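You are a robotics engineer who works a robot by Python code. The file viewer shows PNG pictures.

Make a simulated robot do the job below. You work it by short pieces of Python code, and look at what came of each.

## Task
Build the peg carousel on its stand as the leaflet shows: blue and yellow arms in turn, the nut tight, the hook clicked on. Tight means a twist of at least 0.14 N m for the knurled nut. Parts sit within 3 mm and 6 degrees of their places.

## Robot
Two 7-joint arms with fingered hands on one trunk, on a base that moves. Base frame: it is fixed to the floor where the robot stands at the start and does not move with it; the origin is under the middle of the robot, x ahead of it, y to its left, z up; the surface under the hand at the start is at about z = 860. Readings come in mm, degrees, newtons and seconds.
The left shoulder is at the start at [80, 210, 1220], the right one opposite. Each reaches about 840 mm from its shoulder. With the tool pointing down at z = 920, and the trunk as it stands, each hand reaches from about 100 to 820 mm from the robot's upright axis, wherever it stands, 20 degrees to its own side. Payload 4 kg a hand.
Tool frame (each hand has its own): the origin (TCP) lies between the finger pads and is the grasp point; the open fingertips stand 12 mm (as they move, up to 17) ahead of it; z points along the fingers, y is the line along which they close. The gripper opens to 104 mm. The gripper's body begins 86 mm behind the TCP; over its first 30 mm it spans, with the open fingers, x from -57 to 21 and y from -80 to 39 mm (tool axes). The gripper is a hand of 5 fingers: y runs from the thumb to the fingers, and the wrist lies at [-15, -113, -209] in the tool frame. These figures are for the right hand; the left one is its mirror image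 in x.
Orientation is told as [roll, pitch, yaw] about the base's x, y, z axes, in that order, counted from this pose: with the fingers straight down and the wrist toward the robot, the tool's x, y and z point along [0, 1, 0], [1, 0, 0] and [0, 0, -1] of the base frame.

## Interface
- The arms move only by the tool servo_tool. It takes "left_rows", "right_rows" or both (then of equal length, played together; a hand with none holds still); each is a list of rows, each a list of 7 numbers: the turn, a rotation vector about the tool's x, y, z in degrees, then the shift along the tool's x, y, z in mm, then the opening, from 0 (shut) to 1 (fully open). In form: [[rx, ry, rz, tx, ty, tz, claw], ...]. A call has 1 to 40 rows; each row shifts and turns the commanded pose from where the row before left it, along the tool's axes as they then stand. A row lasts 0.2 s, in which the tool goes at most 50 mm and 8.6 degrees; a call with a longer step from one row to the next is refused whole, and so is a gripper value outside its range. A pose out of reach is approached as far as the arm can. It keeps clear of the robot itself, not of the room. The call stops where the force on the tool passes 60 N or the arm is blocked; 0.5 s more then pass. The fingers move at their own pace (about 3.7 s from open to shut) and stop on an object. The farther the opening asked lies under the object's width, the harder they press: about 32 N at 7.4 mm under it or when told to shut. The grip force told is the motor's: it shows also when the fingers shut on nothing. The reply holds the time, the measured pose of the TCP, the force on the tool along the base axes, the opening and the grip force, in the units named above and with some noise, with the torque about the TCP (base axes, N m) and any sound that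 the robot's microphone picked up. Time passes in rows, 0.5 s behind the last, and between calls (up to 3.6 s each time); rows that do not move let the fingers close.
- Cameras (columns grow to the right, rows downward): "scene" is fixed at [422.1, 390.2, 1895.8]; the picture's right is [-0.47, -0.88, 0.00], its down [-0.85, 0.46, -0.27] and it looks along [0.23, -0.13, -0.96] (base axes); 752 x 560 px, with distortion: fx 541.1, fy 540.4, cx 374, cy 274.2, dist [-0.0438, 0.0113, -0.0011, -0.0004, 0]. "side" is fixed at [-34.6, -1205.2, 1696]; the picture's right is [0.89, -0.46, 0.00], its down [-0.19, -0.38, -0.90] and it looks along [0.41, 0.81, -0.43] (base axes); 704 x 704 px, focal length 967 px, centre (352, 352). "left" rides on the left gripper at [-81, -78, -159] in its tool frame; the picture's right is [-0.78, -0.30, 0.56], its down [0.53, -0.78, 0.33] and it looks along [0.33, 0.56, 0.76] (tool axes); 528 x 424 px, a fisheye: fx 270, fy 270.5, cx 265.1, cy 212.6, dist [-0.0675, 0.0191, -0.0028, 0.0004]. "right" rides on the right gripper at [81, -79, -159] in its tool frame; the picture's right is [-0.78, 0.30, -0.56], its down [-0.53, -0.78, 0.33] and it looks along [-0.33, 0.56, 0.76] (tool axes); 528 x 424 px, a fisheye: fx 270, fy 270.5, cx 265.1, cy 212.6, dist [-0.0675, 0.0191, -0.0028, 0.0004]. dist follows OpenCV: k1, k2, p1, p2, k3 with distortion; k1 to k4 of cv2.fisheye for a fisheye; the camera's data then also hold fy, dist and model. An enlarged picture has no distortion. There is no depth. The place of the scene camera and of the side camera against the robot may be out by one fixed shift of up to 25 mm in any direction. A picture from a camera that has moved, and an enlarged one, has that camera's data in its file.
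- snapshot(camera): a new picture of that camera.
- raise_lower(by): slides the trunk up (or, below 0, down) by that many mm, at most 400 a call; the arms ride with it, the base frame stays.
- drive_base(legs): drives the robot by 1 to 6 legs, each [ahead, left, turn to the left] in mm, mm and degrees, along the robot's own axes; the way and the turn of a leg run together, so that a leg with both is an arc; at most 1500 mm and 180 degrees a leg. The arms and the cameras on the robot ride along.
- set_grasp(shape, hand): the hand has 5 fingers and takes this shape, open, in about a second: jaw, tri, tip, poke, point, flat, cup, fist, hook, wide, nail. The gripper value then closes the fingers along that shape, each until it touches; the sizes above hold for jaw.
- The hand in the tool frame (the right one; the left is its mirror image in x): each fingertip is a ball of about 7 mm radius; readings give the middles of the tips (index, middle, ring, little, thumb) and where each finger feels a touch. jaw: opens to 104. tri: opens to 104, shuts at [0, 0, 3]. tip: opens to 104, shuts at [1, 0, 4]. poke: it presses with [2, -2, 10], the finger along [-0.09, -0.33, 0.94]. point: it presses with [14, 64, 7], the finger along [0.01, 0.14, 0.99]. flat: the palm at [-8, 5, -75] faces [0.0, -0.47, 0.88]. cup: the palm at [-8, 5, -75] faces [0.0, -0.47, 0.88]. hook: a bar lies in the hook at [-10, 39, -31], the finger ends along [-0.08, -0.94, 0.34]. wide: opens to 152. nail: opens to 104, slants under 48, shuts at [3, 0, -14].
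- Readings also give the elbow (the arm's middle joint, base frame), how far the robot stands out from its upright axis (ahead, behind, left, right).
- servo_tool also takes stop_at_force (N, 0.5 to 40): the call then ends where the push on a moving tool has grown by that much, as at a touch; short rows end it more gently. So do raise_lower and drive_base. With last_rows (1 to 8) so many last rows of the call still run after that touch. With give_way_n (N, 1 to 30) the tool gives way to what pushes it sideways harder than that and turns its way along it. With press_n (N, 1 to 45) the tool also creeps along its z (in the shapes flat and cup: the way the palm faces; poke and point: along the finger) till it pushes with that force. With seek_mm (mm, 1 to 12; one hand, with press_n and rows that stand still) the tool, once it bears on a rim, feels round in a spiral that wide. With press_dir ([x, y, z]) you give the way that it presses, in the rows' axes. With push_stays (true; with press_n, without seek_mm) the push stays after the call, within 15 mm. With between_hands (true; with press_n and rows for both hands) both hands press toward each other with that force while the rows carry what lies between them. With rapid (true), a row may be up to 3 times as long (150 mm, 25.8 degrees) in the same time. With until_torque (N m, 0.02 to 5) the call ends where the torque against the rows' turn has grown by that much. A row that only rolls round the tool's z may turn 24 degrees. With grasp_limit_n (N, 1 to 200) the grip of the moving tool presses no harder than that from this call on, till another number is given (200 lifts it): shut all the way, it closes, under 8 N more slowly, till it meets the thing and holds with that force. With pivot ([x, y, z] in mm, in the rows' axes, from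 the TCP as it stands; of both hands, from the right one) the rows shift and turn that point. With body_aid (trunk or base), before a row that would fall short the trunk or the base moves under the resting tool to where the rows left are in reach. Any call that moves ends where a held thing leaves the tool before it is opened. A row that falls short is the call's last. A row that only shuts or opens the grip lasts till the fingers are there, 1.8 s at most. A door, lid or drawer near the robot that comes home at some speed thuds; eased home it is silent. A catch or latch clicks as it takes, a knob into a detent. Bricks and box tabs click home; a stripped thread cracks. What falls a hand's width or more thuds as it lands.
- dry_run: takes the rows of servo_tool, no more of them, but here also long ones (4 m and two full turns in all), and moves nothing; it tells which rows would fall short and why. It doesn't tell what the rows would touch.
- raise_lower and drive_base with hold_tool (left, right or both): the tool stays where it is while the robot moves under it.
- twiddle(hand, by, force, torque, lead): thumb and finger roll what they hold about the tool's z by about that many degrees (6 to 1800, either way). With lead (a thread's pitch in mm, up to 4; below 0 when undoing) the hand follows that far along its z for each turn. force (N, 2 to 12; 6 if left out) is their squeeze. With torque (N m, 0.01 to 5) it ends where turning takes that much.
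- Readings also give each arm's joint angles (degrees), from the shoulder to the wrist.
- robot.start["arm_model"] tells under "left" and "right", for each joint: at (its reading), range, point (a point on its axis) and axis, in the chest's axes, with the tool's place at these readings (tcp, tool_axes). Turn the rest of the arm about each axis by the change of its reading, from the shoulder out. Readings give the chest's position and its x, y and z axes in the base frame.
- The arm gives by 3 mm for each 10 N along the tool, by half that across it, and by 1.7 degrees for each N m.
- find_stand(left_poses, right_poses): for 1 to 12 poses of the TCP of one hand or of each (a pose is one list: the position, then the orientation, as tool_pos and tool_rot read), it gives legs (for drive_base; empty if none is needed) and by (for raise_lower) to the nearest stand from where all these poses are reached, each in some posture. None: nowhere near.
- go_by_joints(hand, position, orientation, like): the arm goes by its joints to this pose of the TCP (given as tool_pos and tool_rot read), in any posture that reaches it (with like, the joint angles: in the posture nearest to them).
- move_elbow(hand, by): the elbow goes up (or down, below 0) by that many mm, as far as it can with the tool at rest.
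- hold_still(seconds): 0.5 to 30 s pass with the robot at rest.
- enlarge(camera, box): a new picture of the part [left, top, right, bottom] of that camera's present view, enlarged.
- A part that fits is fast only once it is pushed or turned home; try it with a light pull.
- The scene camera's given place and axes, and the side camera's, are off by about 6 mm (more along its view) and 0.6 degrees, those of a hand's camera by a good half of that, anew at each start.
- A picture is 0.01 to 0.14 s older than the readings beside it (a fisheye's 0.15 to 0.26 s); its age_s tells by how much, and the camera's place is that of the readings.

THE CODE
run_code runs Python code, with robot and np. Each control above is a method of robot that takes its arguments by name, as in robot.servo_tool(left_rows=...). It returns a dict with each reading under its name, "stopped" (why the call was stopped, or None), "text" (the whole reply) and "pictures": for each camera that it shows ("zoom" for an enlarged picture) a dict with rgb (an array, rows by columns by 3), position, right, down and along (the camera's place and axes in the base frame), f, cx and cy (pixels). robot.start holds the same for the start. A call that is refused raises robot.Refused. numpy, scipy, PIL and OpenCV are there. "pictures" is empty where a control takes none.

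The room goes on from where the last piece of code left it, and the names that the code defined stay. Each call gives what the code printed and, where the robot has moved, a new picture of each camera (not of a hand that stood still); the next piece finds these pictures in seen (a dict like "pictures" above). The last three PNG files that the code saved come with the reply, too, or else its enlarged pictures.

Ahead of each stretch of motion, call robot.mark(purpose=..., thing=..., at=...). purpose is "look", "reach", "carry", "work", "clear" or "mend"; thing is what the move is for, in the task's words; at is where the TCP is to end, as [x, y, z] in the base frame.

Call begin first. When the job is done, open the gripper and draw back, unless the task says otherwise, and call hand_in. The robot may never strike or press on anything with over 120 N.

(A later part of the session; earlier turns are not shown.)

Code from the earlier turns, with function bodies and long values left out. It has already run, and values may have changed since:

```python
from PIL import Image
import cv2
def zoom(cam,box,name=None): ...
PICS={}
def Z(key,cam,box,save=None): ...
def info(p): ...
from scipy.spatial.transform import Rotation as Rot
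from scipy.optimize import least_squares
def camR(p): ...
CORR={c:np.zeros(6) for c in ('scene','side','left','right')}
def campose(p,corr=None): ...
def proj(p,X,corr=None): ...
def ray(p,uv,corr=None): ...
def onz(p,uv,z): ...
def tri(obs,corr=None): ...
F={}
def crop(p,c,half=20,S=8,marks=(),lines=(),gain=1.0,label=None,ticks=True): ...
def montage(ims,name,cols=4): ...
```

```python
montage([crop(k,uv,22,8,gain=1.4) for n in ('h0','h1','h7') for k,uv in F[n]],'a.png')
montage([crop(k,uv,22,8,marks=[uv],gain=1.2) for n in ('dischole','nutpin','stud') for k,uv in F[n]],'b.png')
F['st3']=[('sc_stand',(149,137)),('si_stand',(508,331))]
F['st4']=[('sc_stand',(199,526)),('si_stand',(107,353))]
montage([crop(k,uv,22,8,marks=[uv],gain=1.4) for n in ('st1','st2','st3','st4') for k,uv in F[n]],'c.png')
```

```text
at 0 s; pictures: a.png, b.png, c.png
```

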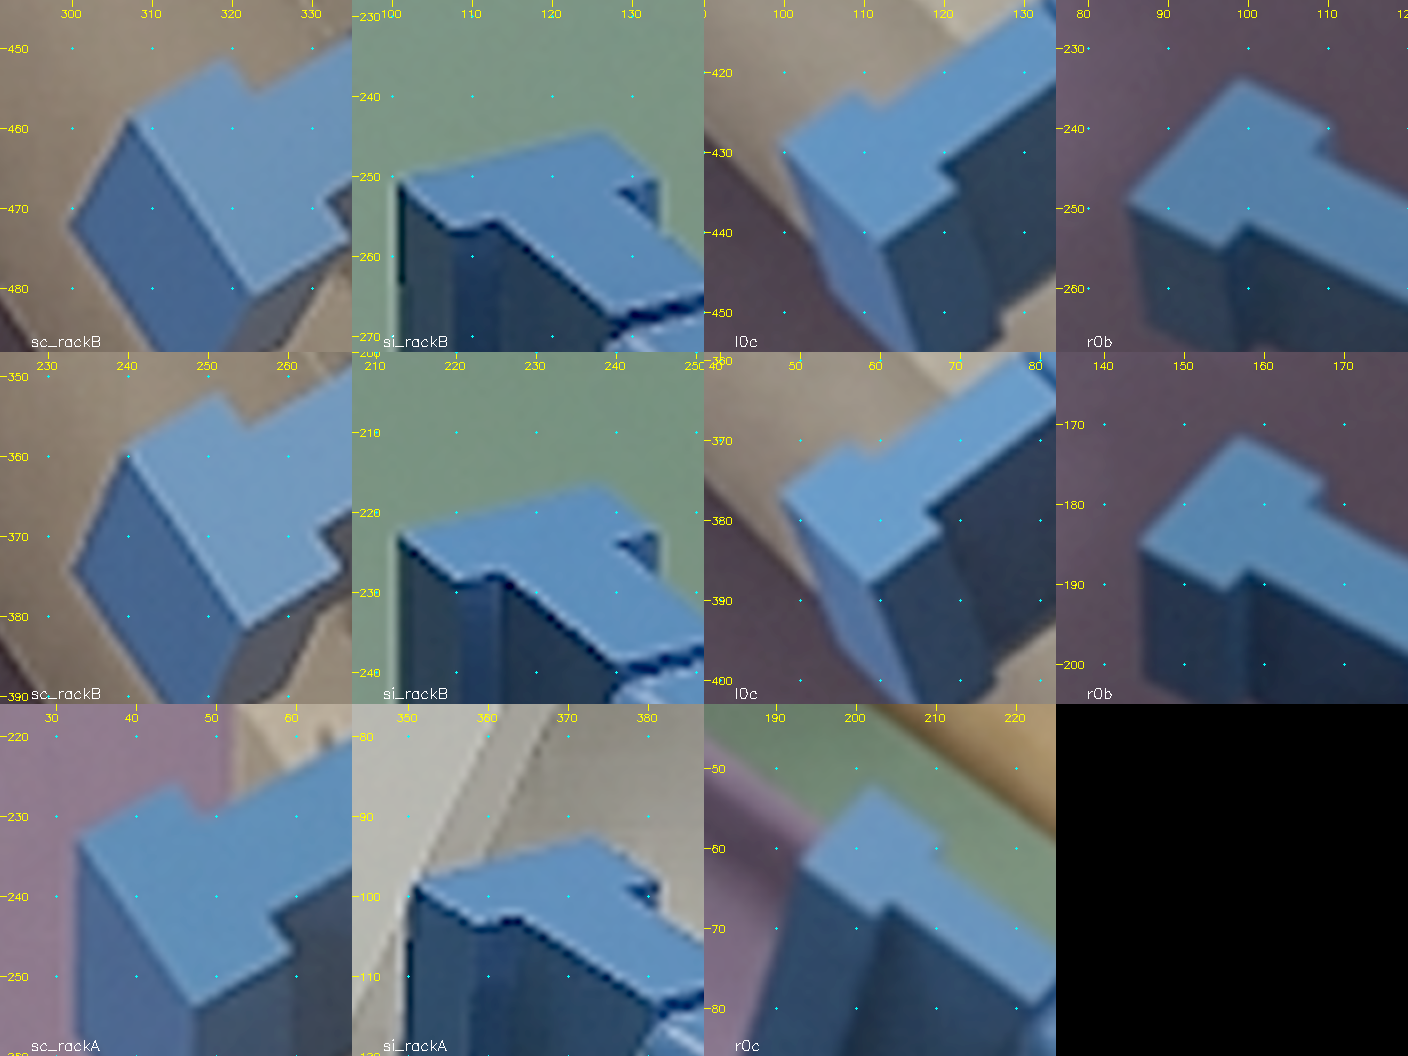

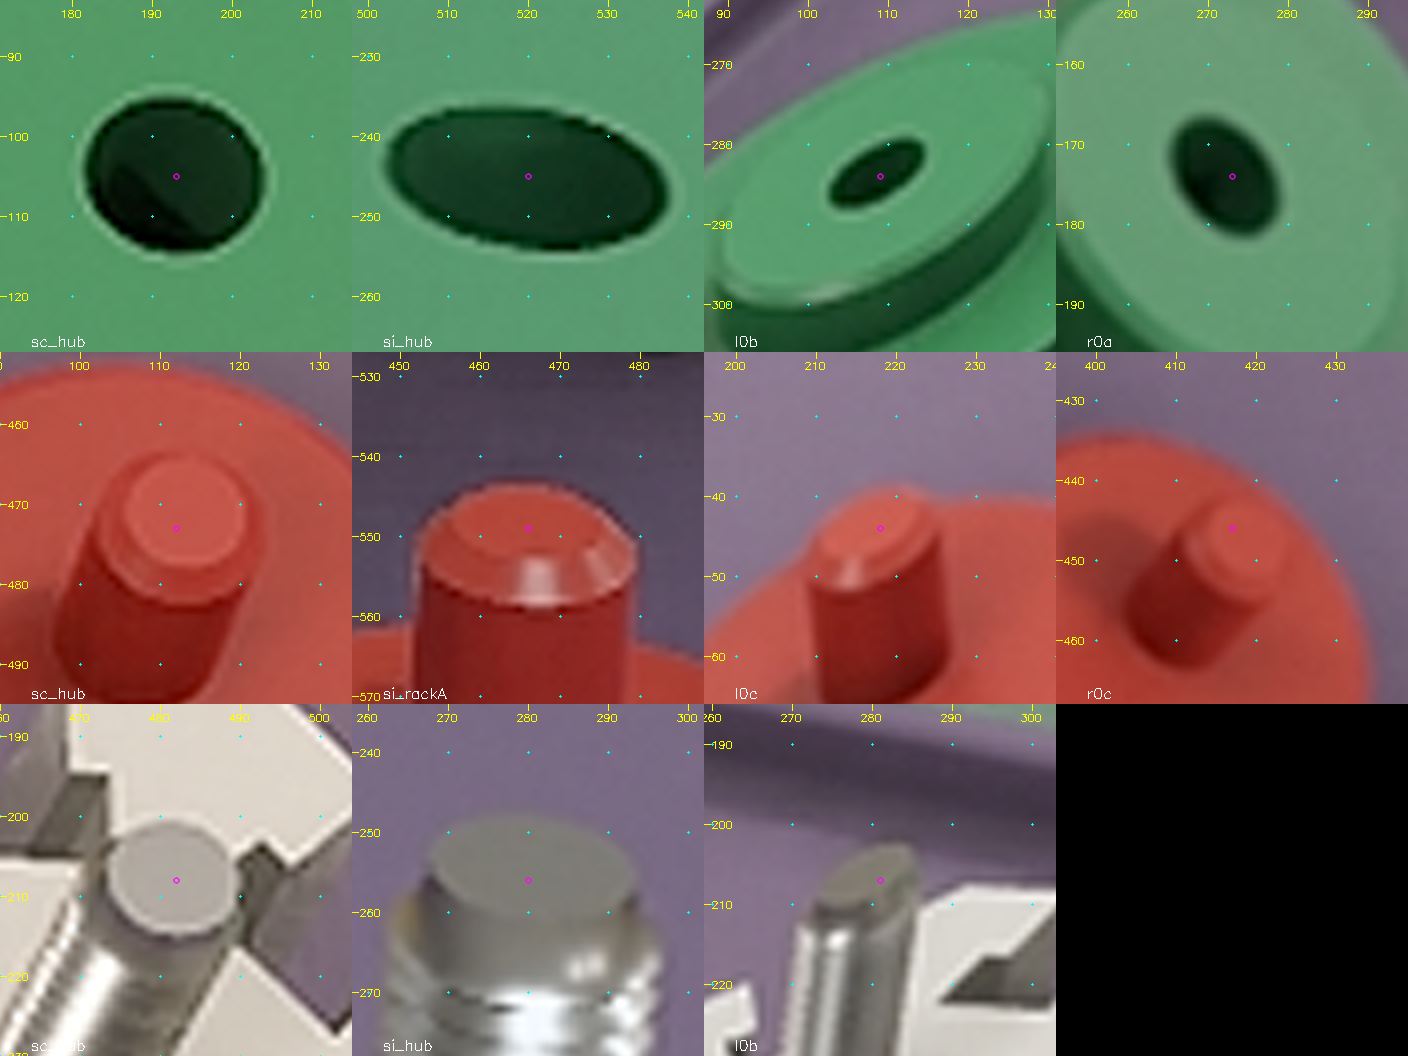

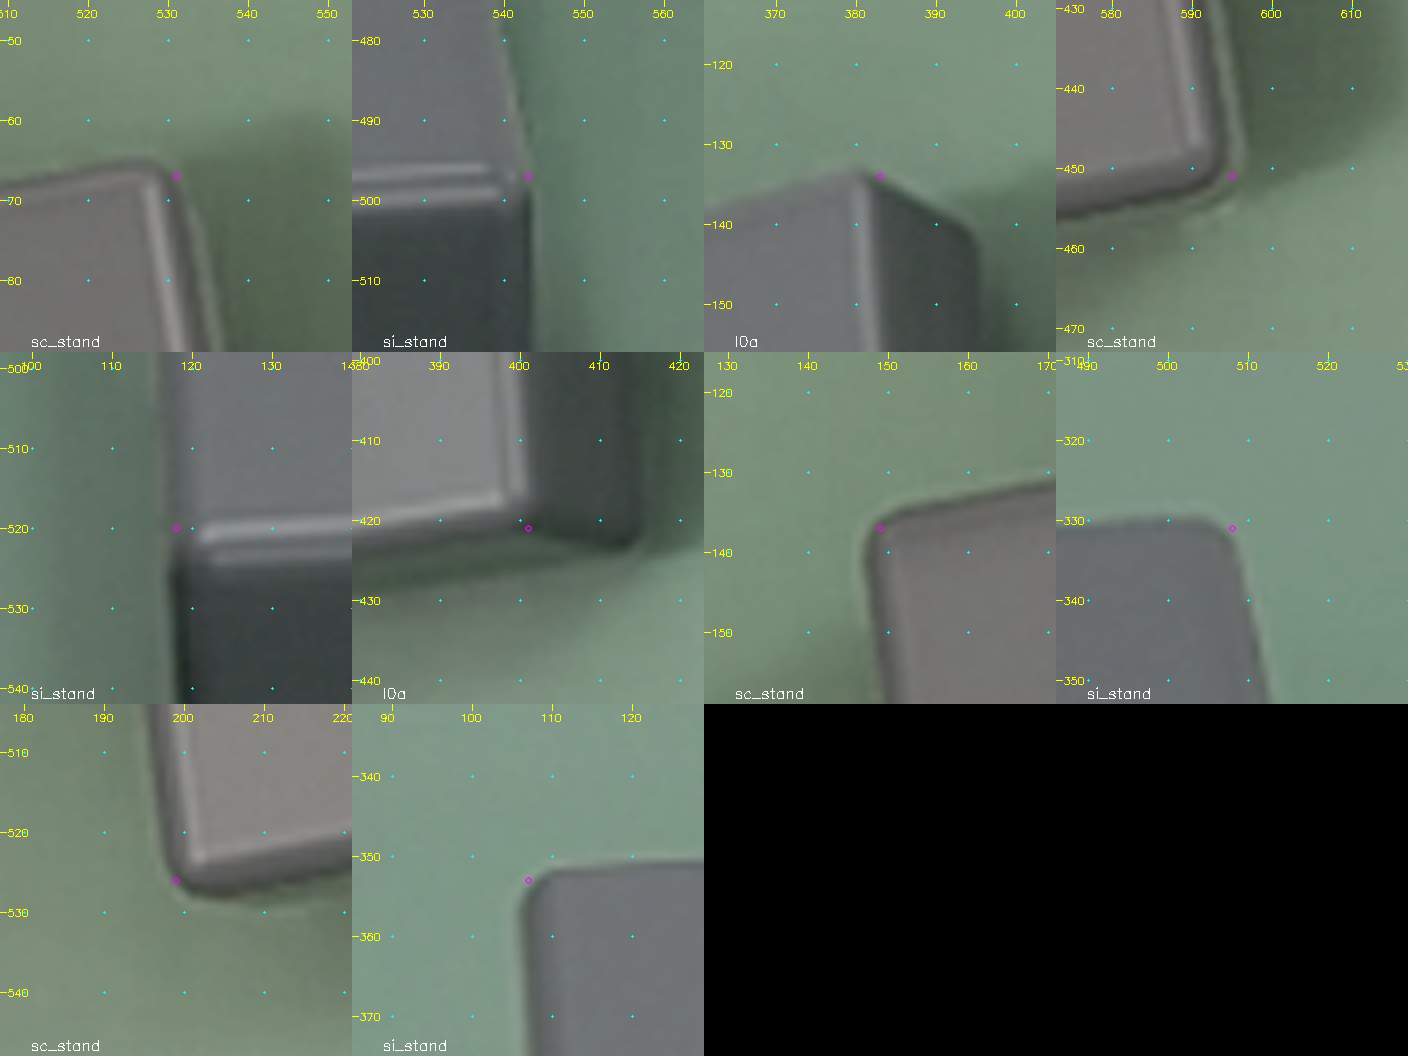

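```python
F={}
F['h0a']=[('sc_rackB',(307.3,458.5)),('si_rackB',(126.3,244)),('l0c',(99.2,428.3)),('r0b',(99,233.6))]
F['h0b']=[('sc_rackB',(322.6,480.7)),('si_rackB',(100.6,250.2)),('l0c',(112,441.7)),('r0b',(84.7,249))]
F['h1a']=[('sc_rackB',(239.7,359.2)),('si_rackB',(237.6,216)),('l0c',(47.6,376.6)),('r0b',(157,171.2))]
F['h1b']=[('sc_rackB',(254.6,381.6)),('si_rackB',(212.6,222.3)),('l0c',(58.7,388.2)),('r0b',(144.2,185))]
F['h7a']=[('sc_rackA',(32.4,232.5)),('si_rackA',(373.3,92.2)),('r0c',(202.2,52))]
F['h7b']=[('sc_rackA',(47.2,253.8)),('si_rackA',(350.4,98)),('r0c',(192.6,61.7))]
F['dischole']=[('sc_hub',(192.8,104.9)),('si_hub',(519.9,245.2)),('l0b',(108.6,283.8)),('r0a',(272.1,174.1))]
F['nutpin']=[('sc_hub',(113,470.8)),('si_rackA',(465.5,548)),('l0c',(217.5,43.3)),('r0c',(418,446.3))]
F['stud']=[('sc_hub',(481.5,207.8)),('si_hub',(280.4,254.3)),('l0b',(279.5,206.7))]
F['st1']=[('sc_stand',(527,68)),('si_stand',(538.5,495.3)),('l0a',(379.5,133.5))]
F['st2']=[('sc_stand',(590,448)),('si_stand',(121.5,520)),('l0a',(398,416.5))]
F['st3']=[('sc_stand',(151.5,139)),('si_stand',(504,330))]
F['st4']=[('sc_stand',(202,522.5)),('si_stand',(111.5,352))]
def uncrop(c,half,S,pts,off=(0,0)): return [(c[0]+(x-off[0]-half*S)/S,c[1]+(y-off[1]-half*S)/S) for x,y in pts]
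hub_sc=uncrop((455,262),100,5,[(377,76),(684,97),(904,300),(908,574),(692,753),(381,731),(162,522),(161,254)])
hub_si=uncrop((270,385),150,3,[(286,128),(574,146),(799,267),(822,422),(629,524),(327,505),(105,379),(90,226)])
cup_sc=uncrop((333,266),90,4,[(191,95),(418,53),(604,184),(639,410),(502,601),(274,645),(86,513),(52,286)])
cup_si=uncrop((311,210),90,4,[(943,143),(1163,131),(1337,178),(1353,268),(1203,336),(973,349),(803,296),(792,211)],(720,0))
# scene right = -118deg, side right = -27deg -> index shift of 2
for i in range(8):
    F['hub%d'%i]=[('sc_hub',hub_sc[i]),('si_hub',hub_si[(i+2)%8])]
    F['cup%d'%i]=[('sc_stand',cup_sc[i]),('si_stand',cup_si[(i+2)%8])]
LEVEL=[['h0a','h0b','h1a','h1b','h7a','h7b'],['st1','st2','st3','st4'],['hub%d'%i for i in range(8)],['cup%d'%i for i in range(8)]]
CAMS=['scene','side','left','right']
def BA(verbose=True):
    global PT
    names=list(F); X0=np.array([tri(F[n])[0] for n in names])
    Rsc=camR(PICS['sc_hub']);Rsi=camR(PICS['si_hub'])
    def res(x):
        corr={c:x[6*i:6*i+6] for i,c in enumerate(CAMS)}; sh=x[24:27]; X=dict(zip(names,x[27:].reshape(-1,3)))
        r=[]
        for n in names:
            for k,uv in F[n]: r+=list((proj(PICS[k],X[n],corr)-uv)/0.5)
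        for g in LEVEL:
            z=np.array([X[n][2] for n in g]); r+=list((z-z.mean())/0.15)
        r+=list((np.mean([X[n] for n in LEVEL[2]],0)-X['stud'])[:2]/0.15)
        r+=list((np.mean([X[n] for n in LEVEL[3]],0)-np.mean([X[n] for n in LEVEL[1]],0))[:2]/0.2)
        for c,R in (('scene',Rsc),('side',Rsi)): r+=list(corr[c][:3]/0.4)+list((corr[c][3:]-R.T@sh)/[4,4,6])
        for c in ('left','right'): r+=list(corr[c][:3]/0.22)+list(corr[c][3:]/[2,2,3])
        r+=list(sh/12)
        return np.array(r)
    s=least_squares(res,np.r_[np.concatenate([CORR[c] for c in CAMS]),0,0,0,X0.ravel()])
    for i,c in enumerate(CAMS): CORR[c]=s.x[6*i:6*i+6].copy()
    PT=dict(zip(names,s.x[27:].reshape(-1,3)))
    sd=np.sqrt(np.diag(np.linalg.inv(s.jac.T@s.jac)))
    print('cost',2*s.cost,len(s.fun)-len(s.x),CORR,s.x[24:27]); print(sd[:33])
    if verbose:
        for n in names: print(n,PT[n],tri(F[n])[1])
BA()
```

```text
cost 45.35190541521914 93 {'scene': array([ -0.12,   0.51,   0.4 , -11.6 ,  -6.35,   5.46]), 'side': array([-0.33,  0.29, -0.51, 14.01, -0.63, 17.08]), 'left': array([-0.35,  0.18,  0.07, -1.94,  0.79, -1.1 ]), 'right': array([-0.17, -0.18,  0.19,  0.87,  1.45,  3.12])} [14.72  5.78 -4.9 ]
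[0.07 0.09 0.11 2.2  1.92 2.95 0.06 0.11 0.06 3.34 2.66 5.72 0.09 0.1  0.1  1.56 1.59 2.01 0.11 0.12 0.12 1.61 1.54 1.98 3.52 3.67 3.99 1.92 1.63 2.54 1.9
 1.62 2.54]
h0a [599.46 129.51 945.96] [0.08 0.05 0.11 0.01]
h0b [590.41 129.07 945.94] [0.17 0.08 0.17 0.05]
h1a [639.32 131.6  945.99] [0.01 0.04 0.11 0.13]
h1b [630.28 131.2  945.94] [0.06 0.07 0.09 0.05]
h7a [879.22 144.12 945.97] [0.05 0.02 0.06]
h7b [870.12 143.65 945.96] [0.09 0.1  0.18]
dischole [ 922.34 -164.97  875.52] [0.1  0.13 0.47 0.33]
nutpin [794.75 -45.48 894.81] [0.13 0.17 0.23 0.33]
stud [ 809.94 -207.76  926.4 ] [0.02 0.02 0.04]
st1 [638.88 396.27 876.21] [0.08 0.16 0.17]
st2 [518.2  435.38 876.2 ] [0.07 0.05 0.08]
st3 [677.6  516.77 876.25] [0.08 0.08]
st4 [557.41 555.71 876.2 ] [0.04 0.04]
hub0 [ 839.84 -213.25  901.92] [0.02 0.02]
cup0 [620.72 477.96 958.58] [0. 0.]
hub1 [ 827.11 -232.69  901.99] [0.01 0.01]
cup1 [615.38 461.34 958.4 ] [0.04 0.04]
hub2 [ 804.5  -237.77  901.93] [0.03 0.03]
cup2 [599.8  453.36 958.45] [0.17 0.17]
hub3 [ 784.92 -225.07  901.91] [0.02 0.02]
cup3 [583.2  458.67 958.43] [0.09 0.09]
hub4 [ 780.08 -202.37  901.92] [0.05 0.05]
cup4 [575.3  474.11 958.45] [0.02 0.02]
hub5 [ 792.69 -182.89  901.83] [0.04 0.04]
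cup5 [580.58 490.59 958.45] [0.01 0.01]
hub6 [ 815.5  -177.93  901.96] [0.04 0.04]
cup6 [596.14 498.69 958.43] [0.06 0.06]
hub7 [ 834.83 -190.42  901.93] [0.06 0.06]
cup7 [612.57 493.54 958.45] [0.21 0.21]
at 0 s; pictures: none, as the robot has not moved
```

```python
def onplane(p,uv,P,n):
    if isinstance(p,str): p=PICS[p]
    t,d=ray(p,uv); n=np.array(n,float); return t+d*((np.array(P)-t)@n)/(d@n)
def Rz(a): return Rot.from_euler('z',a,degrees=True).as_matrix()
def octfit(P):
    P=np.array(P);c=P.mean(0);d=P-c;a=np.arctan2(d[:,1],d[:,0]);r=np.hypot(d[:,0],d[:,1]).mean()
    ph=np.degrees(np.angle(np.exp(8j*(a-np.pi/8)).mean()))/8
    return c,r*np.cos(np.pi/8),ph
hubc,hubr,huba=octfit([PT['hub%d'%i] for i in range(8)]);cupc,cupr,cupa=octfit([PT['cup%d'%i] for i in range(8)])
print(hubc,hubr,huba);print(cupc,cupr,cupa)
# slot facing the side camera
a=huba+45*round((-120-huba)/45); print(a)
L=lambda X:Rz(a).T@(X-hubc)
for q in uncrop((270,385),150,3,[(407,433),(529,440),(410,463),(534,472),(435,467),(508,471),(440,512),(514,517)]): print('top',L(onz('si_hub',q,hubc[2])))
n=Rz(a)[:,0]
for q in uncrop((270,385),150,3,[(423,729),(488,732),(301,763),(603,783),(438,540),(505,545)]): print('face',L(onplane('si_hub',q,hubc+n*hubr,n)))
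for rr in (15,16,17):
  for q in uncrop((270,385),150,3,[(343,829),(508,839)]): print('foot',L(onplane('si_hub',q,hubc+n*rr,n)))
a2=a-90;L2=lambda X:Rz(a2).T@(X-hubc)
for q in uncrop((455,262),100,5,[(471,605),(599,612),(471,661),(601,670),(497,664),(574,669),(498,738),(575,744)]): print('sc top',L2(onz('sc_hub',q,hubc[2])))
print(octfit([onz('sc_stand',q,cupc[2]) for q in uncrop((333,266),90,4,[(215,133),(407,96),(564,207),(593,397),(478,562),(284,600),(123,487),(97,295)])]))
print(octfit([onz('sc_stand',q,cupc[2]-2) for q in uncrop((333,266),90,4,[(231,157),(407,123),(551,224),(578,398),(471,545),(294,580),(149,478),(125,303)])]))
n=Rz(cupa-90)[:,0]
print('cup bottom',onplane('si_stand',(287,268),cupc+n*cupr,n),'base bottom',onplane('si_stand',(122,561),cupc+n*65,n))
montage([crop('si_rackB',(225,460),230,2,gain=1.5)],'a.png')
montage([crop('si_rackB',(125,290),55,6,gain=1.8),crop('sc_rackB',(195,270),55,6,gain=1.2)],'b.png')
montage([crop('si_rackA',(462,605),75,4,gain=1.6),crop('si_hub',(517,280),150,2,gain=1.5)],'c.png')
```

```text
[ 809.93 -207.8   901.92] 28.049101014191386 12.172839390657428
[597.96 476.03 958.45] 21.032801612346624 -17.675207388900656
-122.82716060934257
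top [16.84 -4.74  0.  ]
top [16.76  4.76  0.  ]
top [21.22 -4.79  0.  ]
top [21.42  4.82  0.  ]
top [21.58 -2.87  0.  ]
top [21.51  2.79  0.  ]
top [28.1  -2.92  0.  ]
top [28.16  2.79  0.  ]
face [ 28.05  -2.44 -20.11]
face [ 28.05   2.6  -20.01]
face [ 28.05 -11.59 -23.97]
face [ 28.05  11.91 -24.06]
face [28.05 -2.84 -2.61]
face [28.05  2.35 -2.69]
foot [ 15.    -6.26 -38.39]
foot [ 15.     6.73 -38.34]
foot [ 16.    -6.37 -37.74]
foot [ 16.     6.61 -37.69]
foot [ 17.    -6.49 -37.08]
foot [ 17.     6.48 -37.04]
sc top [16.83 -4.84  0.  ]
sc top [16.69  4.78 -0.  ]
sc top [21.58 -4.88  0.  ]
sc top [21.6   4.88  0.  ]
sc top [21.69 -2.93  0.  ]
sc top [21.67  2.85  0.  ]
sc top [27.94 -2.91  0.  ]
sc top [28.01  2.86  0.  ]
(array([598.04, 476.04, 958.45]), np.float64(17.851466491743565), np.float64(-17.800026680751397))
(array([597.92, 475.97, 956.45]), np.float64(16.271287649523344), np.float64(-17.880116207175682))
cup bottom [583.28 458.63 938.25] base bottom [516.98 433.62 863.33]
at 0 s; pictures: a.png, b.png, c.png
```

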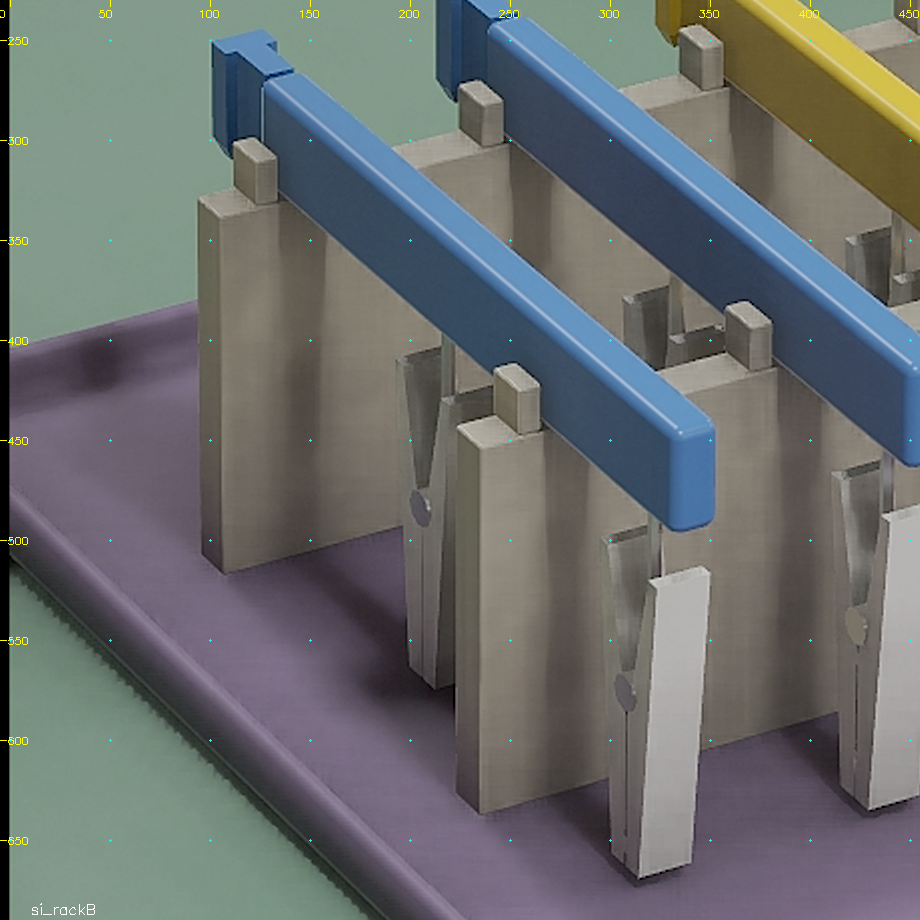

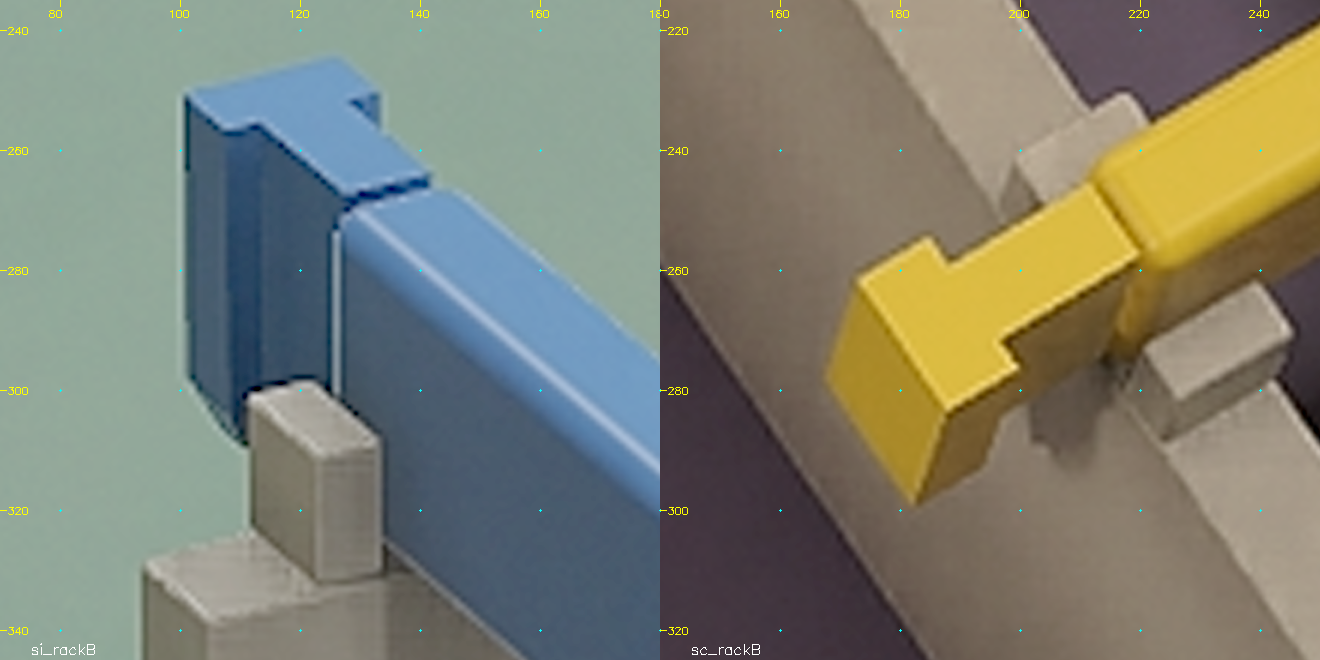

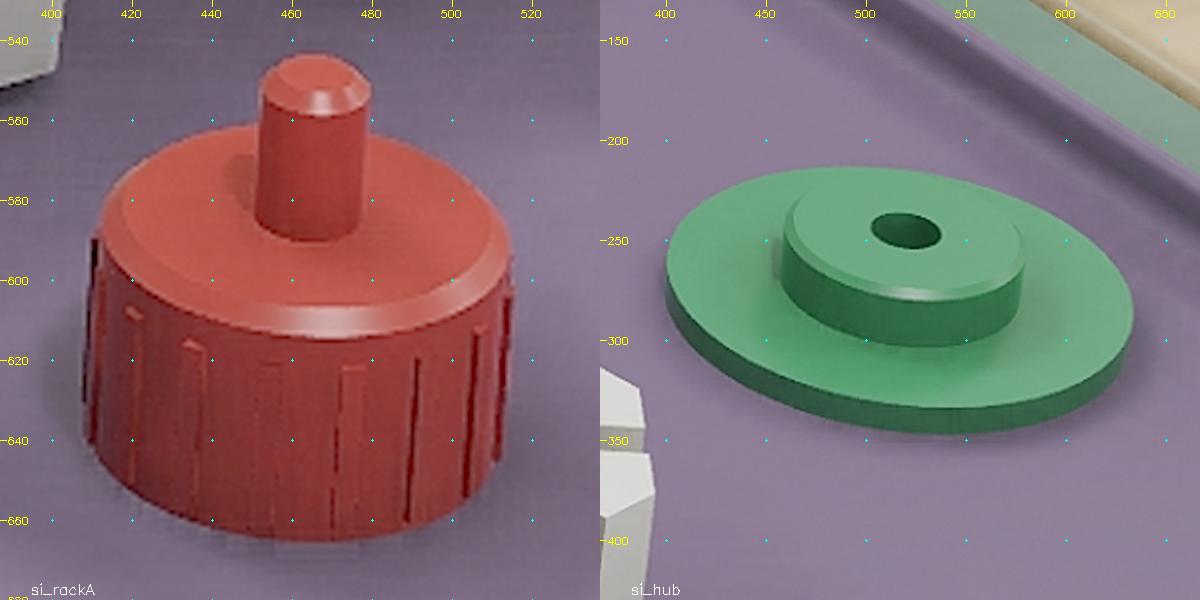

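```python
h0=(PT['h0a']+PT['h0b'])/2;h7=(PT['h7a']+PT['h7b'])/2
ra=np.degrees(np.arctan2(*(h7-h0)[[1,0]]));print(ra,np.linalg.norm(h7-h0)/7)
RA=Rz(ra-90) # x outward along the arm
LA=lambda X:RA.T@(X-h0)
for q in uncrop((125,290),55,6,[(223,131),(258,124),(345,196),(428,174),(381,92),(349,100)]): print('top',LA(onz('si_rackB',q,h0[2])))
for q in uncrop((125,290),55,6,[(187,378),(228,437),(247,447)]): print('headside',LA(onplane('si_rackB',q,h0-RA[:,1]*4.5,RA[:,1])))
print('end',LA(onplane('si_rackB',(341,443),h0,RA[:,1])),LA(onplane('si_rackB',(341,495),h0,RA[:,1])))
for q in [(329,460),(352.5,455)]: print('w',LA(onplane('si_rackB',q,h0+RA[:,0]*133,RA[:,0])))
for q in [(123,311),(111,301),(123,332),(253,426),(241,415),(253,447)]: print('post',LA(onplane('si_rackB',q,h0-RA[:,1]*8.5,RA[:,1])))
for q in [(219,400),(322,500),(218,572),(327,665)]: print('peg',LA(onplane('si_rackB',q,h0,RA[:,1])))
def axisplane(k,c):
    t=campose(PICS[k])[1];n=t-c;n[2]=0;n/=np.linalg.norm(n);return n,np.cross([0,0,1],n)
def side_meas(k,c,pts,r=0):
    n,s=axisplane(k,c)
    for q in pts:
        X=onplane(k,q,c+n*r,n);print('   ',q,round((X-c)@s,2),round(X[2],2))
print('nut');side_meas('si_rackA',PT['nutpin'],[(411,587),(515,592),(451.5,565),(479,565)]);side_meas('si_rackA',PT['nutpin'],[(462,614),(460,665)],15)
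print('disc');side_meas('si_hub',PT['dischole'],[(400,265),(633,285),(459,240),(578,255),(502,244),(538,247)]);side_meas('si_hub',PT['dischole'],[(500,331),(500,344)],29);side_meas('si_hub',PT['dischole'],[(512,302)],15)
print('stud');side_meas('si_hub',PT['stud'],[(260,290),(294,290),(255,338),(288,340)])
hk,e=tri([('si_hook',(298,461)),('l0b',(494,338))]);print(hk,e)
Z('sc_hook','scene',[535,130,640,210]);Z('r0h','right',[230,240,300,296]);Z('l0h','left',[455,45,505,95])
montage([PICS['sc_hook']['rgb'],PICS['r0h']['rgb'],PICS['l0h']['rgb']],'a.png',2)
montage([crop('si_hook',(300,360),220,2,gain=1.2)],'b.png')
```

```text
2.9855156582299904 40.01682212185816
top [ 4.95 -4.84  0.  ]
top [ 5.13 -2.88  0.  ]
top [14.53 -2.77  0.  ]
top [14.41  2.15  0.  ]
top [4.99 4.43 0.  ]
top [5.   2.54 0.  ]
headside [ -0.03  -4.5  -16.81]
headside [  4.53  -4.5  -18.2 ]
headside [  6.65  -4.5  -17.81]
end [141.58  -0.    -1.  ] [141.94  -0.   -18.23]
w [133.     1.03 -11.17]
w [133.     9.03 -11.66]
post [ 22.16  -8.5  -10.21]
post [ 14.23  -8.5  -10.34]
post [ 22.05  -8.5  -17.6 ]
post [104.36  -8.5  -11.05]
post [ 97.04  -8.5  -10.85]
post [104.41  -8.5  -18.16]
peg [ 68.14  -0.   -21.82]
peg [130.93  -0.   -25.41]
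peg [ 67.57  -0.   -82.63]
peg [134.91  -0.   -80.1 ]
nut
    (411, 587) -15.24 880.1
    (515, 592) 15.26 881.16
    (451.5, 565) -3.83 888.6
    (479, 565) 4.19 889.33
    (462, 614) 0.23 881.0
    (460, 665) 0.69 863.71
disc
    (400, 265) -28.94 864.76
    (633, 285) 28.77 868.63
    (459, 240) -15.11 874.5
    (578, 255) 14.45 875.05
    (502, 244) -4.44 875.11
    (538, 247) 4.45 875.72
    (500, 331) -2.22 867.1
    (500, 344) -1.83 863.36
    (512, 302) -0.21 867.58
stud
    (260, 290) -3.85 915.98
    (294, 290) 4.02 917.13
    (255, 338) -3.84 902.61
    (288, 340) 3.88 903.19
[ 653.03 -214.18  883.05] [0.02 0.02]
at 0 s; pictures: a.png, b.png
```

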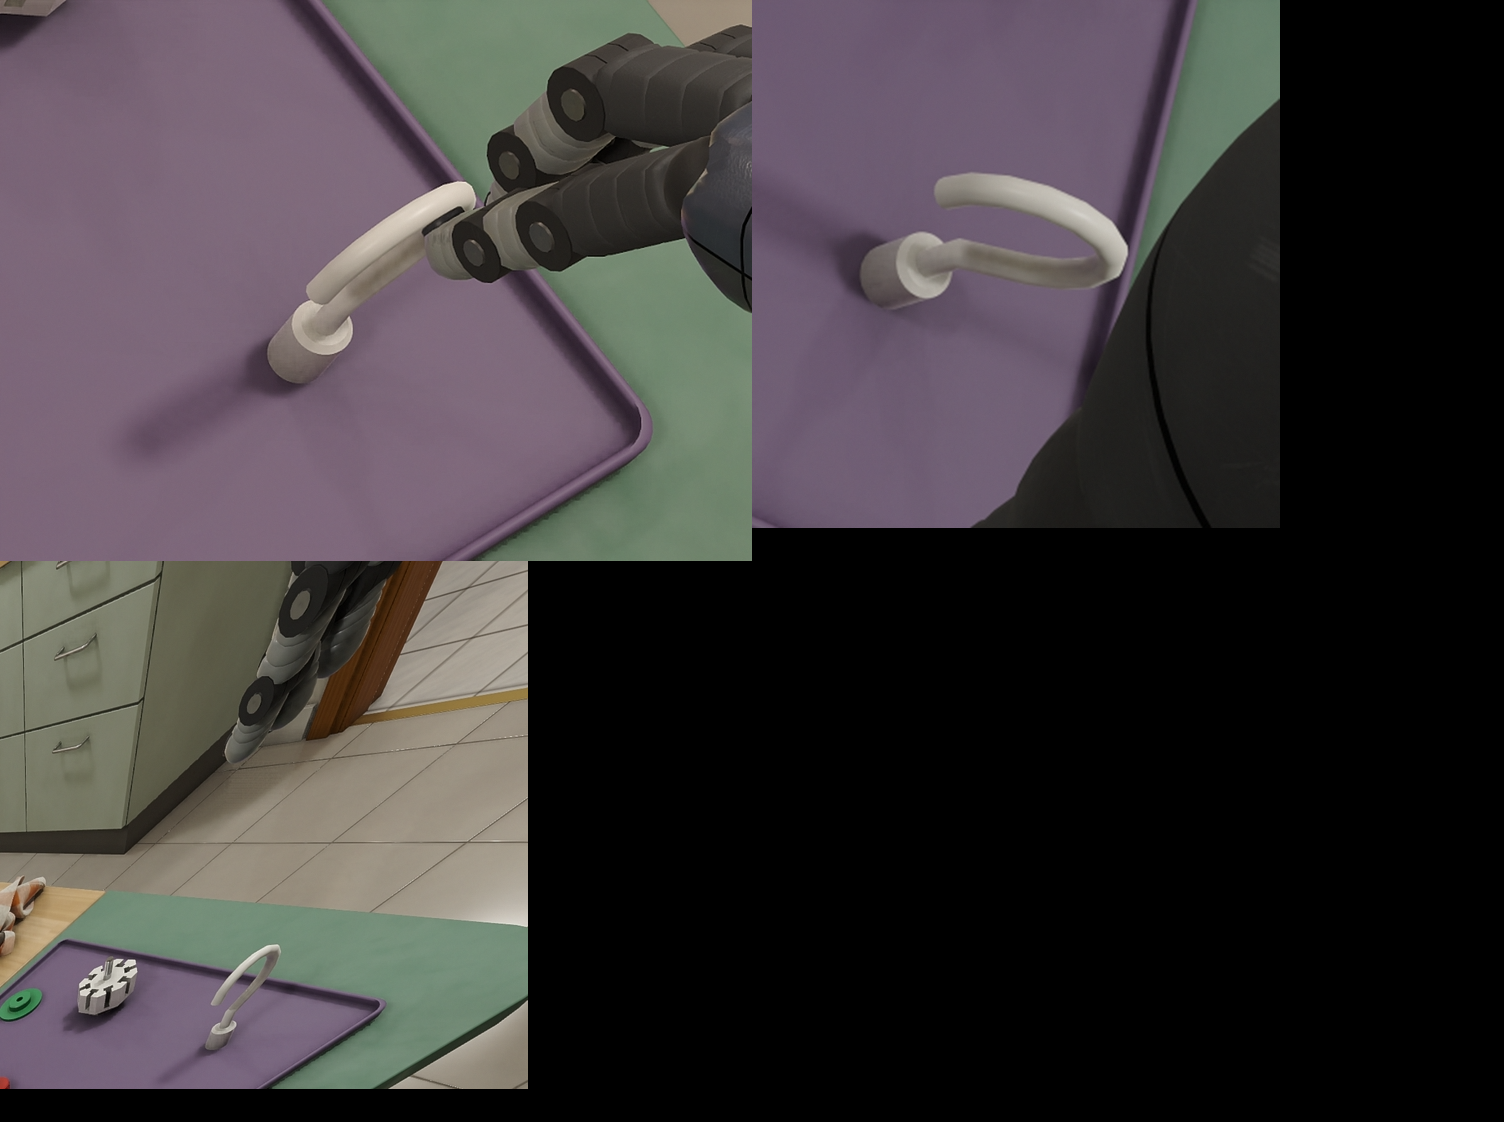

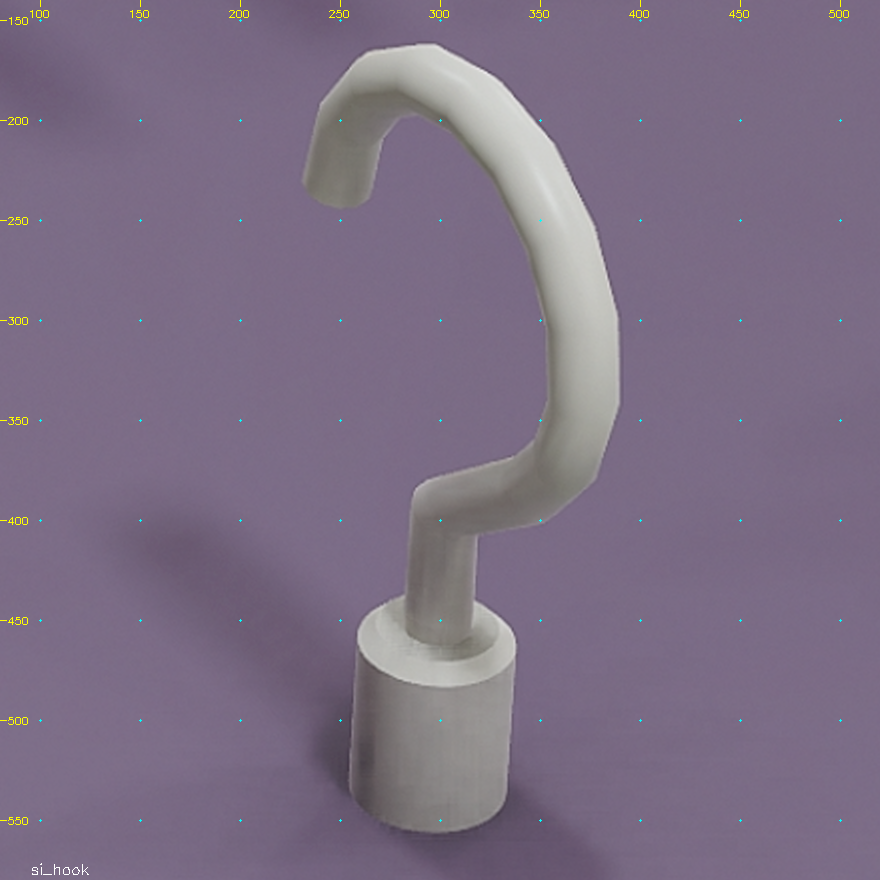

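```python
print('hook base',tri([('si_hook',(298,460)),('sc_hook',(324,328)),('r0h',(924-752,265))]))
print('hook tip',tri([('si_hook',(248,232)),('sc_hook',(319,292)),('r0h',(946-752,193))]))
side_meas('si_hook',hk,[(258,458),(338,464),(284,430),(318,430),(315,172)])
S=robot.start['pictures']
def fullray(cam,uv,pics=None):
    p=dict((pics or S)[cam]);p['cam']=cam
    K=np.array([[p['f'],0,p['cx']],[0,p.get('fy',p['f']),p['cy']],[0,0,1.]])
    if p.get('model')=='radial': q=cv2.undistortPoints(np.array([[uv]],float),K,p['dist'])[0,0]
    elif p.get('model')=='fisheye': q=cv2.fisheye.undistortPoints(np.array([[uv]],float),K,p['dist'])[0,0]
    else: q=[(uv[0]-p['cx'])/p['f'],(uv[1]-p['cy'])/p['f']]
    R,t=campose(p);d=R@np.r_[q,1];return t,d/np.linalg.norm(d)
def fz(cam,uv,z): t,d=fullray(cam,uv);return t+d*(z-t[2])/d[2]
def ftri(o):
    A=np.zeros((3,3));b=np.zeros(3)
    for c,uv in o: t,d=fullray(c,uv);M=np.eye(3)-np.outer(d,d);A+=M;b+=M@t
    return np.linalg.solve(A,b)
for uv in [(262,455),(228,446),(130,268),(500,313),(640,222)]: print('table',fz('scene',uv,861))
for a,b in [((50,174),(374,171)),((274,41),(504,219)),((333,175),(435,364)),((160,289),(319,292))]: print('leaflet',ftri([('scene',a),('side',b)]))
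print('cab',fz('side',(205,637),0),fz('side',(255,700),0))
for uv in [(463,495),(490,430),(535,397),(620,420),(647,478)]: print('base',fz('scene',uv,250))
AM=robot.start['arm_model']
CH0=np.array(robot.start['chest position'])
def FK(h,q):
    m=AM[h];R=np.eye(3);t=np.zeros(3);pts=[];axs=[]
    for i in range(7):
        a=np.array(m['axis'][i]);a=a/np.linalg.norm(a);p=np.array(m['point'][i])
        pts.append(R@p+t);axs.append(R@a)
        Ri=cv2.Rodrigues(a*np.radians(q[i]-m['at'][i]))[0]
        t=R@(p-Ri@p)+t;R=R@Ri
    return R@np.array(m['tcp'])+t,R@np.array(m['tool_axes']).T,np.array(pts),np.array(axs)
R0=np.array([[0,1,0],[1,0,0],[0,0,-1.]]).T
def RT(rpy): return Rot.from_euler('xyz',rpy,degrees=True).as_matrix()@R0
def toRPY(R): return Rot.from_matrix(R@R0.T).as_euler('xyz',degrees=True)
for h in ('left','right'):
    P=np.array(AM[h]['point']);print(h,np.linalg.norm(P[3]-P[1]),np.linalg.norm(P[5]-P[3]),FK(h,np.zeros(7))[2])
```

```text
hook base (array([ 652.5 , -214.65,  883.71]), array([0.18, 0.47, 0.3 ]))
hook tip (array([ 651.61, -190.69,  931.61]), array([0.18, 0.34, 0.41]))
    (258, 458) -9.1 883.03
    (338, 464) 9.11 883.11
    (284, 430) -3.59 891.18
    (318, 430) 4.09 891.9
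    (315, 172) -0.24 960.19
table [476.31 598.15 861.  ]
table [520.12 646.03 861.  ]
table [922.16 675.67 861.  ]
table [492.11  77.47 861.  ]
table [ 513.58 -279.36  861.  ]
leaflet [ 998.96  658.81 1125.2 ]
leaflet [1053.52  243.18 1125.39]
leaflet [907.13 227.03 857.76]
leaflet [850.54 637.76 868.06]
cab [526.74 628.53   0.  ] [560.32 379.1    0.  ]
base [126.66 262.62 250.  ]
base [242.9 100.3 250. ]
base [258.5  -68.06 250.  ]
base [  77.41 -254.74  250.  ]
base [ -97.17 -229.93  250.  ]
left 300.7166440355438 300.7289144728188 [[  76.6   208.2    70.6 ]
 [  76.79  208.28    0.6 ]
 [  76.99  208.43  -89.45]
 [  57.57  208.67 -299.5 ]
 [  77.81  208.86 -395.46]
 [  78.32  209.16 -599.51]
 [  78.5   209.27 -669.53]]
right 300.72748461023644 300.6524571660774 [[  76.7  -211.8    70.  ]
 [  76.82 -211.65    0.  ]
 [  77.06 -211.54  -90.08]
 [  57.6  -211.25 -300.11]
 [  77.85 -211.03 -396.07]
 [  78.4  -210.71 -600.05]
 [  78.58 -210.68 -670.13]]
at 0 s; pictures: none, as the robot has not moved
```

```python
for h in ('left','right'):
    t,R,P,A=FK(h,np.zeros(7));print(h,A,t,R,R.T@(P[5]-t))
def rot(a,th):
    a=np.asarray(a,float);th=np.asarray(th,float);return Rot.from_rotvec(th[...,None]*a).as_matrix()
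ZM={}
for h in ('left','right'):
    t,R,P,A=FK(h,np.zeros(7));ZM[h]=dict(A=np.round(A),R=R,w=R.T@(P[5]-t),S=P[1],lim=np.array(AM[h]['range']))
PSI=np.radians(np.arange(-180,180,5))
def IKall(h,pos,R,base=(0,0,0),cz=1220):
    z=ZM[h];A=z['A'];Rb=Rz(base[2])
    p=Rb.T@(np.array(pos,float)-[base[0],base[1],cz]);R=Rb.T@R
    W=p+R@z['w']-z['S'];d=np.linalg.norm(W);l=300.7
    if d>600.5: return np.zeros((0,7)),np.zeros((0,3))
    off=np.arcsin(20/l);q4=2*np.arccos(d/2/l)-2*off
    e0=np.array([-20,0,-300.]);R4=rot(A[3],q4);w0=e0+R4@np.array([20,0,-300.])
    u0=w0/np.linalg.norm(w0);v0=e0-(e0@u0)*u0;v0/=np.linalg.norm(v0);B0=np.c_[u0,v0,np.cross(u0,v0)]
    u=W/d;v=np.array([0,0,-1.])+u[2]*u;v/=np.linalg.norm(v);B=np.c_[u,v,np.cross(u,v)]
    R3=rot(u,PSI)@B@B0.T
    E=(R3@e0+z['S'])@Rb.T+[base[0],base[1],cz]
    R57=np.transpose(R3@R4,(0,2,1))@R@z['R'].T
    a=Rot.from_matrix(R3).as_euler('ZYZ',degrees=True);b=Rot.from_matrix(R57).as_euler('ZYZ',degrees=True)
    wrap=lambda x:(x+180)%360-180
    fl=lambda a:wrap(np.c_[a[:,0]+180,-a[:,1],a[:,2]+180])
    sg=A.sum(1);Q=[];Es=[]
    for aa in (a,fl(a)):
        for bb in (b,fl(b)):
            q=np.c_[aa,np.full(len(PSI),np.degrees(q4)*sg[3]),bb]*sg;Q.append(q);Es.append(E)
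    return np.vstack(Q),np.vstack(Es)
def margin(h,Q):
    l=ZM[h]['lim'];return np.minimum(Q-l[:,0],l[:,1]-Q).min(1)
Q,E=IKall('right',robot.start['right_tool_pos'],RT([0,0,0]))
i=np.argmin(np.abs(Q-AM['right']['at']).sum(1));print(Q[i],E[i])
def best(h,pos,yaw,base,cz,neg6=True):
    Q,E=IKall(h,pos,RT([0,0,yaw]),base,cz)
    if not len(Q): return -99,None,None
    m=margin(h,Q);m[Q[:,1]<0]=-99
    if neg6: m[Q[:,5]>0]=-99
    i=np.argmax(m);return m[i],Q[i],E[i]
def placepos(yaw,r=58): return np.r_[(cupc+Rz(yaw-90)[:,0]*r)[:2],975]
for base,cz in (((150,250,45),1400),((150,350,45),1440),((120,400,0),1400)):
  print(base,cz)
  for k in range(8):
    yaw=-107.7+45*k
    print(round(yaw),*best('right',placepos(yaw),yaw,base,cz))
```

```text
left [[-0. -0.  1.]
 [-0. -1. -0.]
 [-0. -0.  1.]
 [-0. -1. -0.]
 [-0. -0.  1.]
 [ 0. -1. -0.]
 [-0. -0.  1.]] [  43.54  194.58 -835.03] [[ 0.   0.8 -0.6]
 [ 1.   0.   0. ]
 [ 0.  -0.6 -0.8]] [  14.96 -113.39 -209.31]
right [[ 0.  0. -1.]
 [ 0. -1. -0.]
 [ 0.  0. -1.]
 [ 0. -1. -0.]
 [ 0.  0. -1.]
 [ 0. -1. -0.]
 [ 0.  0. -1.]] [  43.73 -195.45 -835.59] [[-0.   0.8 -0.6]
 [ 1.   0.   0. ]
 [ 0.  -0.6 -0.8]] [ -14.93 -113.53 -209.29]
[ -40.95   77.17   27.36   88.25  -46.4  -113.8   -12.54] [ 288.73  -15.56 1136.07]
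(150, 250, 45) 1400
-108 19.270056594411727 [ -42.08   73.67  112.55   43.53 -112.65  -95.3   152.73] [ 350.29  445.28 1322.99]
-63 39.47025572931821 [ -66.22   67.81  107.19   71.85 -110.88  -75.53  107.72] [ 234.82  408.77 1292.16]
-18 29.71080451036414 [-76.43  67.19 117.29  94.95 -93.82 -39.36  52.47] [ 192.73  384.38 1292.16]
27 44.804258593565976 [ -4.19   0.3   -0.   102.2  -14.01 -68.31  23.11] [ 341.92  140.7  1099.9 ]
72 48.93077475949909 [ 54.4   20.21 -56.58  88.72  32.31 -66.07 -25.8 ] [ 443.3   122.96 1114.66]
117 57.205798900736376 [ 45.32  57.66 -87.75  62.86  93.71 -57.79 -65.41] [ 606.9   133.27 1238.84]
162 33.133941210376385 [  19.69   71.41 -106.49   35.13  129.87  -75.96 -112.48] [ 620.85  259.68 1309.72]
207 21.54293042331838 [   0.97   74.34 -123.41   23.54  137.36  -92.7  -146.14] [ 575.41  345.5  1329.64]
(150, 350, 45) 1440
-108 30.78737302765643 [ -49.29   68.57  116.21   65.68 -107.18  -84.01  137.67] [ 314.96  535.01 1338.59]
-63 31.29402795643935 [-75.71  56.75 113.8   87.41 -94.83 -68.56  97.04] [ 207.88  464.83 1282.25]
-18 18.889629042876095 [  88.11   27.57 -126.42  104.39  -14.01  -95.89  102.29] [ 452.04  140.82 1179.57]
27 18.41775353578896 [-74.11  40.98 128.58 106.31  -3.5  -52.62 -50.26] [ 240.02  427.16 1221.69]
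72 41.48526893953128 [ 26.93   3.07  -0.    91.72  30.43 -73.51 -57.42] [ 350.27  253.45 1139.36]
117 43.252736098506546 [  63.75   57.96 -103.26   70.09  101.02  -53.29  -76.29] [ 590.83  153.72 1284.72]
162 40.95158376350568 [  40.05   63.86 -103.97   52.39  114.14  -74.05 -112.6 ] [ 626.08  258.73 1312.16]
207 30.681230189296272 [  23.57   69.9  -115.98   50.33  117.06  -84.32 -140.06] [ 625.6   341.94 1345.11]
(120, 400, 0) 1400
-108 5.5770774073960325 [ -46.22   71.71 -140.87    7.58  126.51 -100.68  160.71] [ 406.39  388.78 1320.57]
-63 26.917912290093795 [ -79.51   77.17  119.45   58.7  -137.08  -60.24  104.1 ] [ 233.33  481.3  1342.99]
-18 37.41210407119402 [-69.59  22.18  36.32  81.46 -41.81 -76.01  52.1 ] [ 220.02  284.66 1116.12]
27 58.78702657208295 [ 20.82  45.43 -85.35  80.4   22.91 -56.21  39.33] [ 388.42   94.17 1188.3 ]
72 53.89352192968904 [ 11.28  61.14 -89.37  55.89  86.65 -42.49 -36.18] [ 450.47  117.36 1255.02]
117 -99 None None
162 -99 None None
207 -99 None None
at 0 s; pictures: none, as the robot has not moved
```

```python
def pickpos(i,d=40,z=940): return np.r_[(h0+RA[:,1]*40.0*i+RA[:,0]*d)[:2],z]
print(pickpos(0),pickpos(7))
armposes=[(pickpos(0),3),(pickpos(7),3),(pickpos(0,z=1050),3)]
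for yaw in (-107.7,-62.7,-17.7,27.3,162.3,207.3):
    for z in (975,1085): armposes.append((np.r_[placepos(yaw)[:2],z],yaw))
lowposes=[(np.array([810,-208,890]),-33),(np.array([922,-165,872]),-30),(np.array([795,-45,875]),-30),(np.array([598,476,1050]),27)]
out=[]
import itertools,time
t0=time.time()
for bx,by,th in itertools.product((130,160),(240,280,320),(30,45,60)):
    b=(bx,by,th)
    m1=max((min(best('right',p,y,b,cz)[0] for p,y in armposes),cz) for cz in (1380,1420,1455))
    m2=[(round(min(best('right',p,y,b,cz)[0] for p,y in lowposes)),cz) for cz in (1220,1300,1380)]
    print(b,round(m1[0],1),m1[1],m2)
print(time.time()-t0)
```

```text
[597.02  89.35 940.  ] [876.64 103.93 940.  ]
(130, 240, 30) -99 1455 [(25, 1220), (1, 1300), (-99, 1380)]
(130, 240, 45) 11.2 1380 [(29, 1220), (10, 1300), (-99, 1380)]
(130, 240, 60) 16.0 1380 [(20, 1220), (-99, 1300), (-99, 1380)]
(130, 280, 30) -99 1455 [(12, 1220), (-99, 1300), (-99, 1380)]
(130, 280, 45) 16.8 1380 [(15, 1220), (-99, 1300), (-99, 1380)]
(130, 280, 60) 20.8 1420 [(-99, 1220), (-99, 1300), (-99, 1380)]
(130, 320, 30) 14.3 1380 [(-99, 1220), (-99, 1300), (-99, 1380)]
(130, 320, 45) 21.9 1380 [(-99, 1220), (-99, 1300), (-99, 1380)]
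(130, 320, 60) 17.6 1420 [(-99, 1220), (-99, 1300), (-99, 1380)]
(160, 240, 30) -99 1455 [(32, 1220), (26, 1300), (-99, 1380)]
(160, 240, 45) 4.6 1380 [(35, 1220), (29, 1300), (-99, 1380)]
(160, 240, 60) 10.9 1380 [(23, 1220), (19, 1300), (-99, 1380)]
(160, 280, 30) 0.6 1380 [(31, 1220), (13, 1300), (-99, 1380)]
(160, 280, 45) 10.9 1380 [(28, 1220), (15, 1300), (-99, 1380)]
(160, 280, 60) 15.9 1420 [(16, 1220), (-99, 1300), (-99, 1380)]
(160, 320, 30) 15.6 1380 [(18, 1220), (-99, 1300), (-99, 1380)]
(160, 320, 45) 18.7 1380 [(16, 1220), (-99, 1300), (-99, 1380)]
(160, 320, 60) 11.2 1380 [(-99, 1220), (-99, 1300), (-99, 1380)]
0.6665337085723877
at 0 s; pictures: none, as the robot has not moved
```

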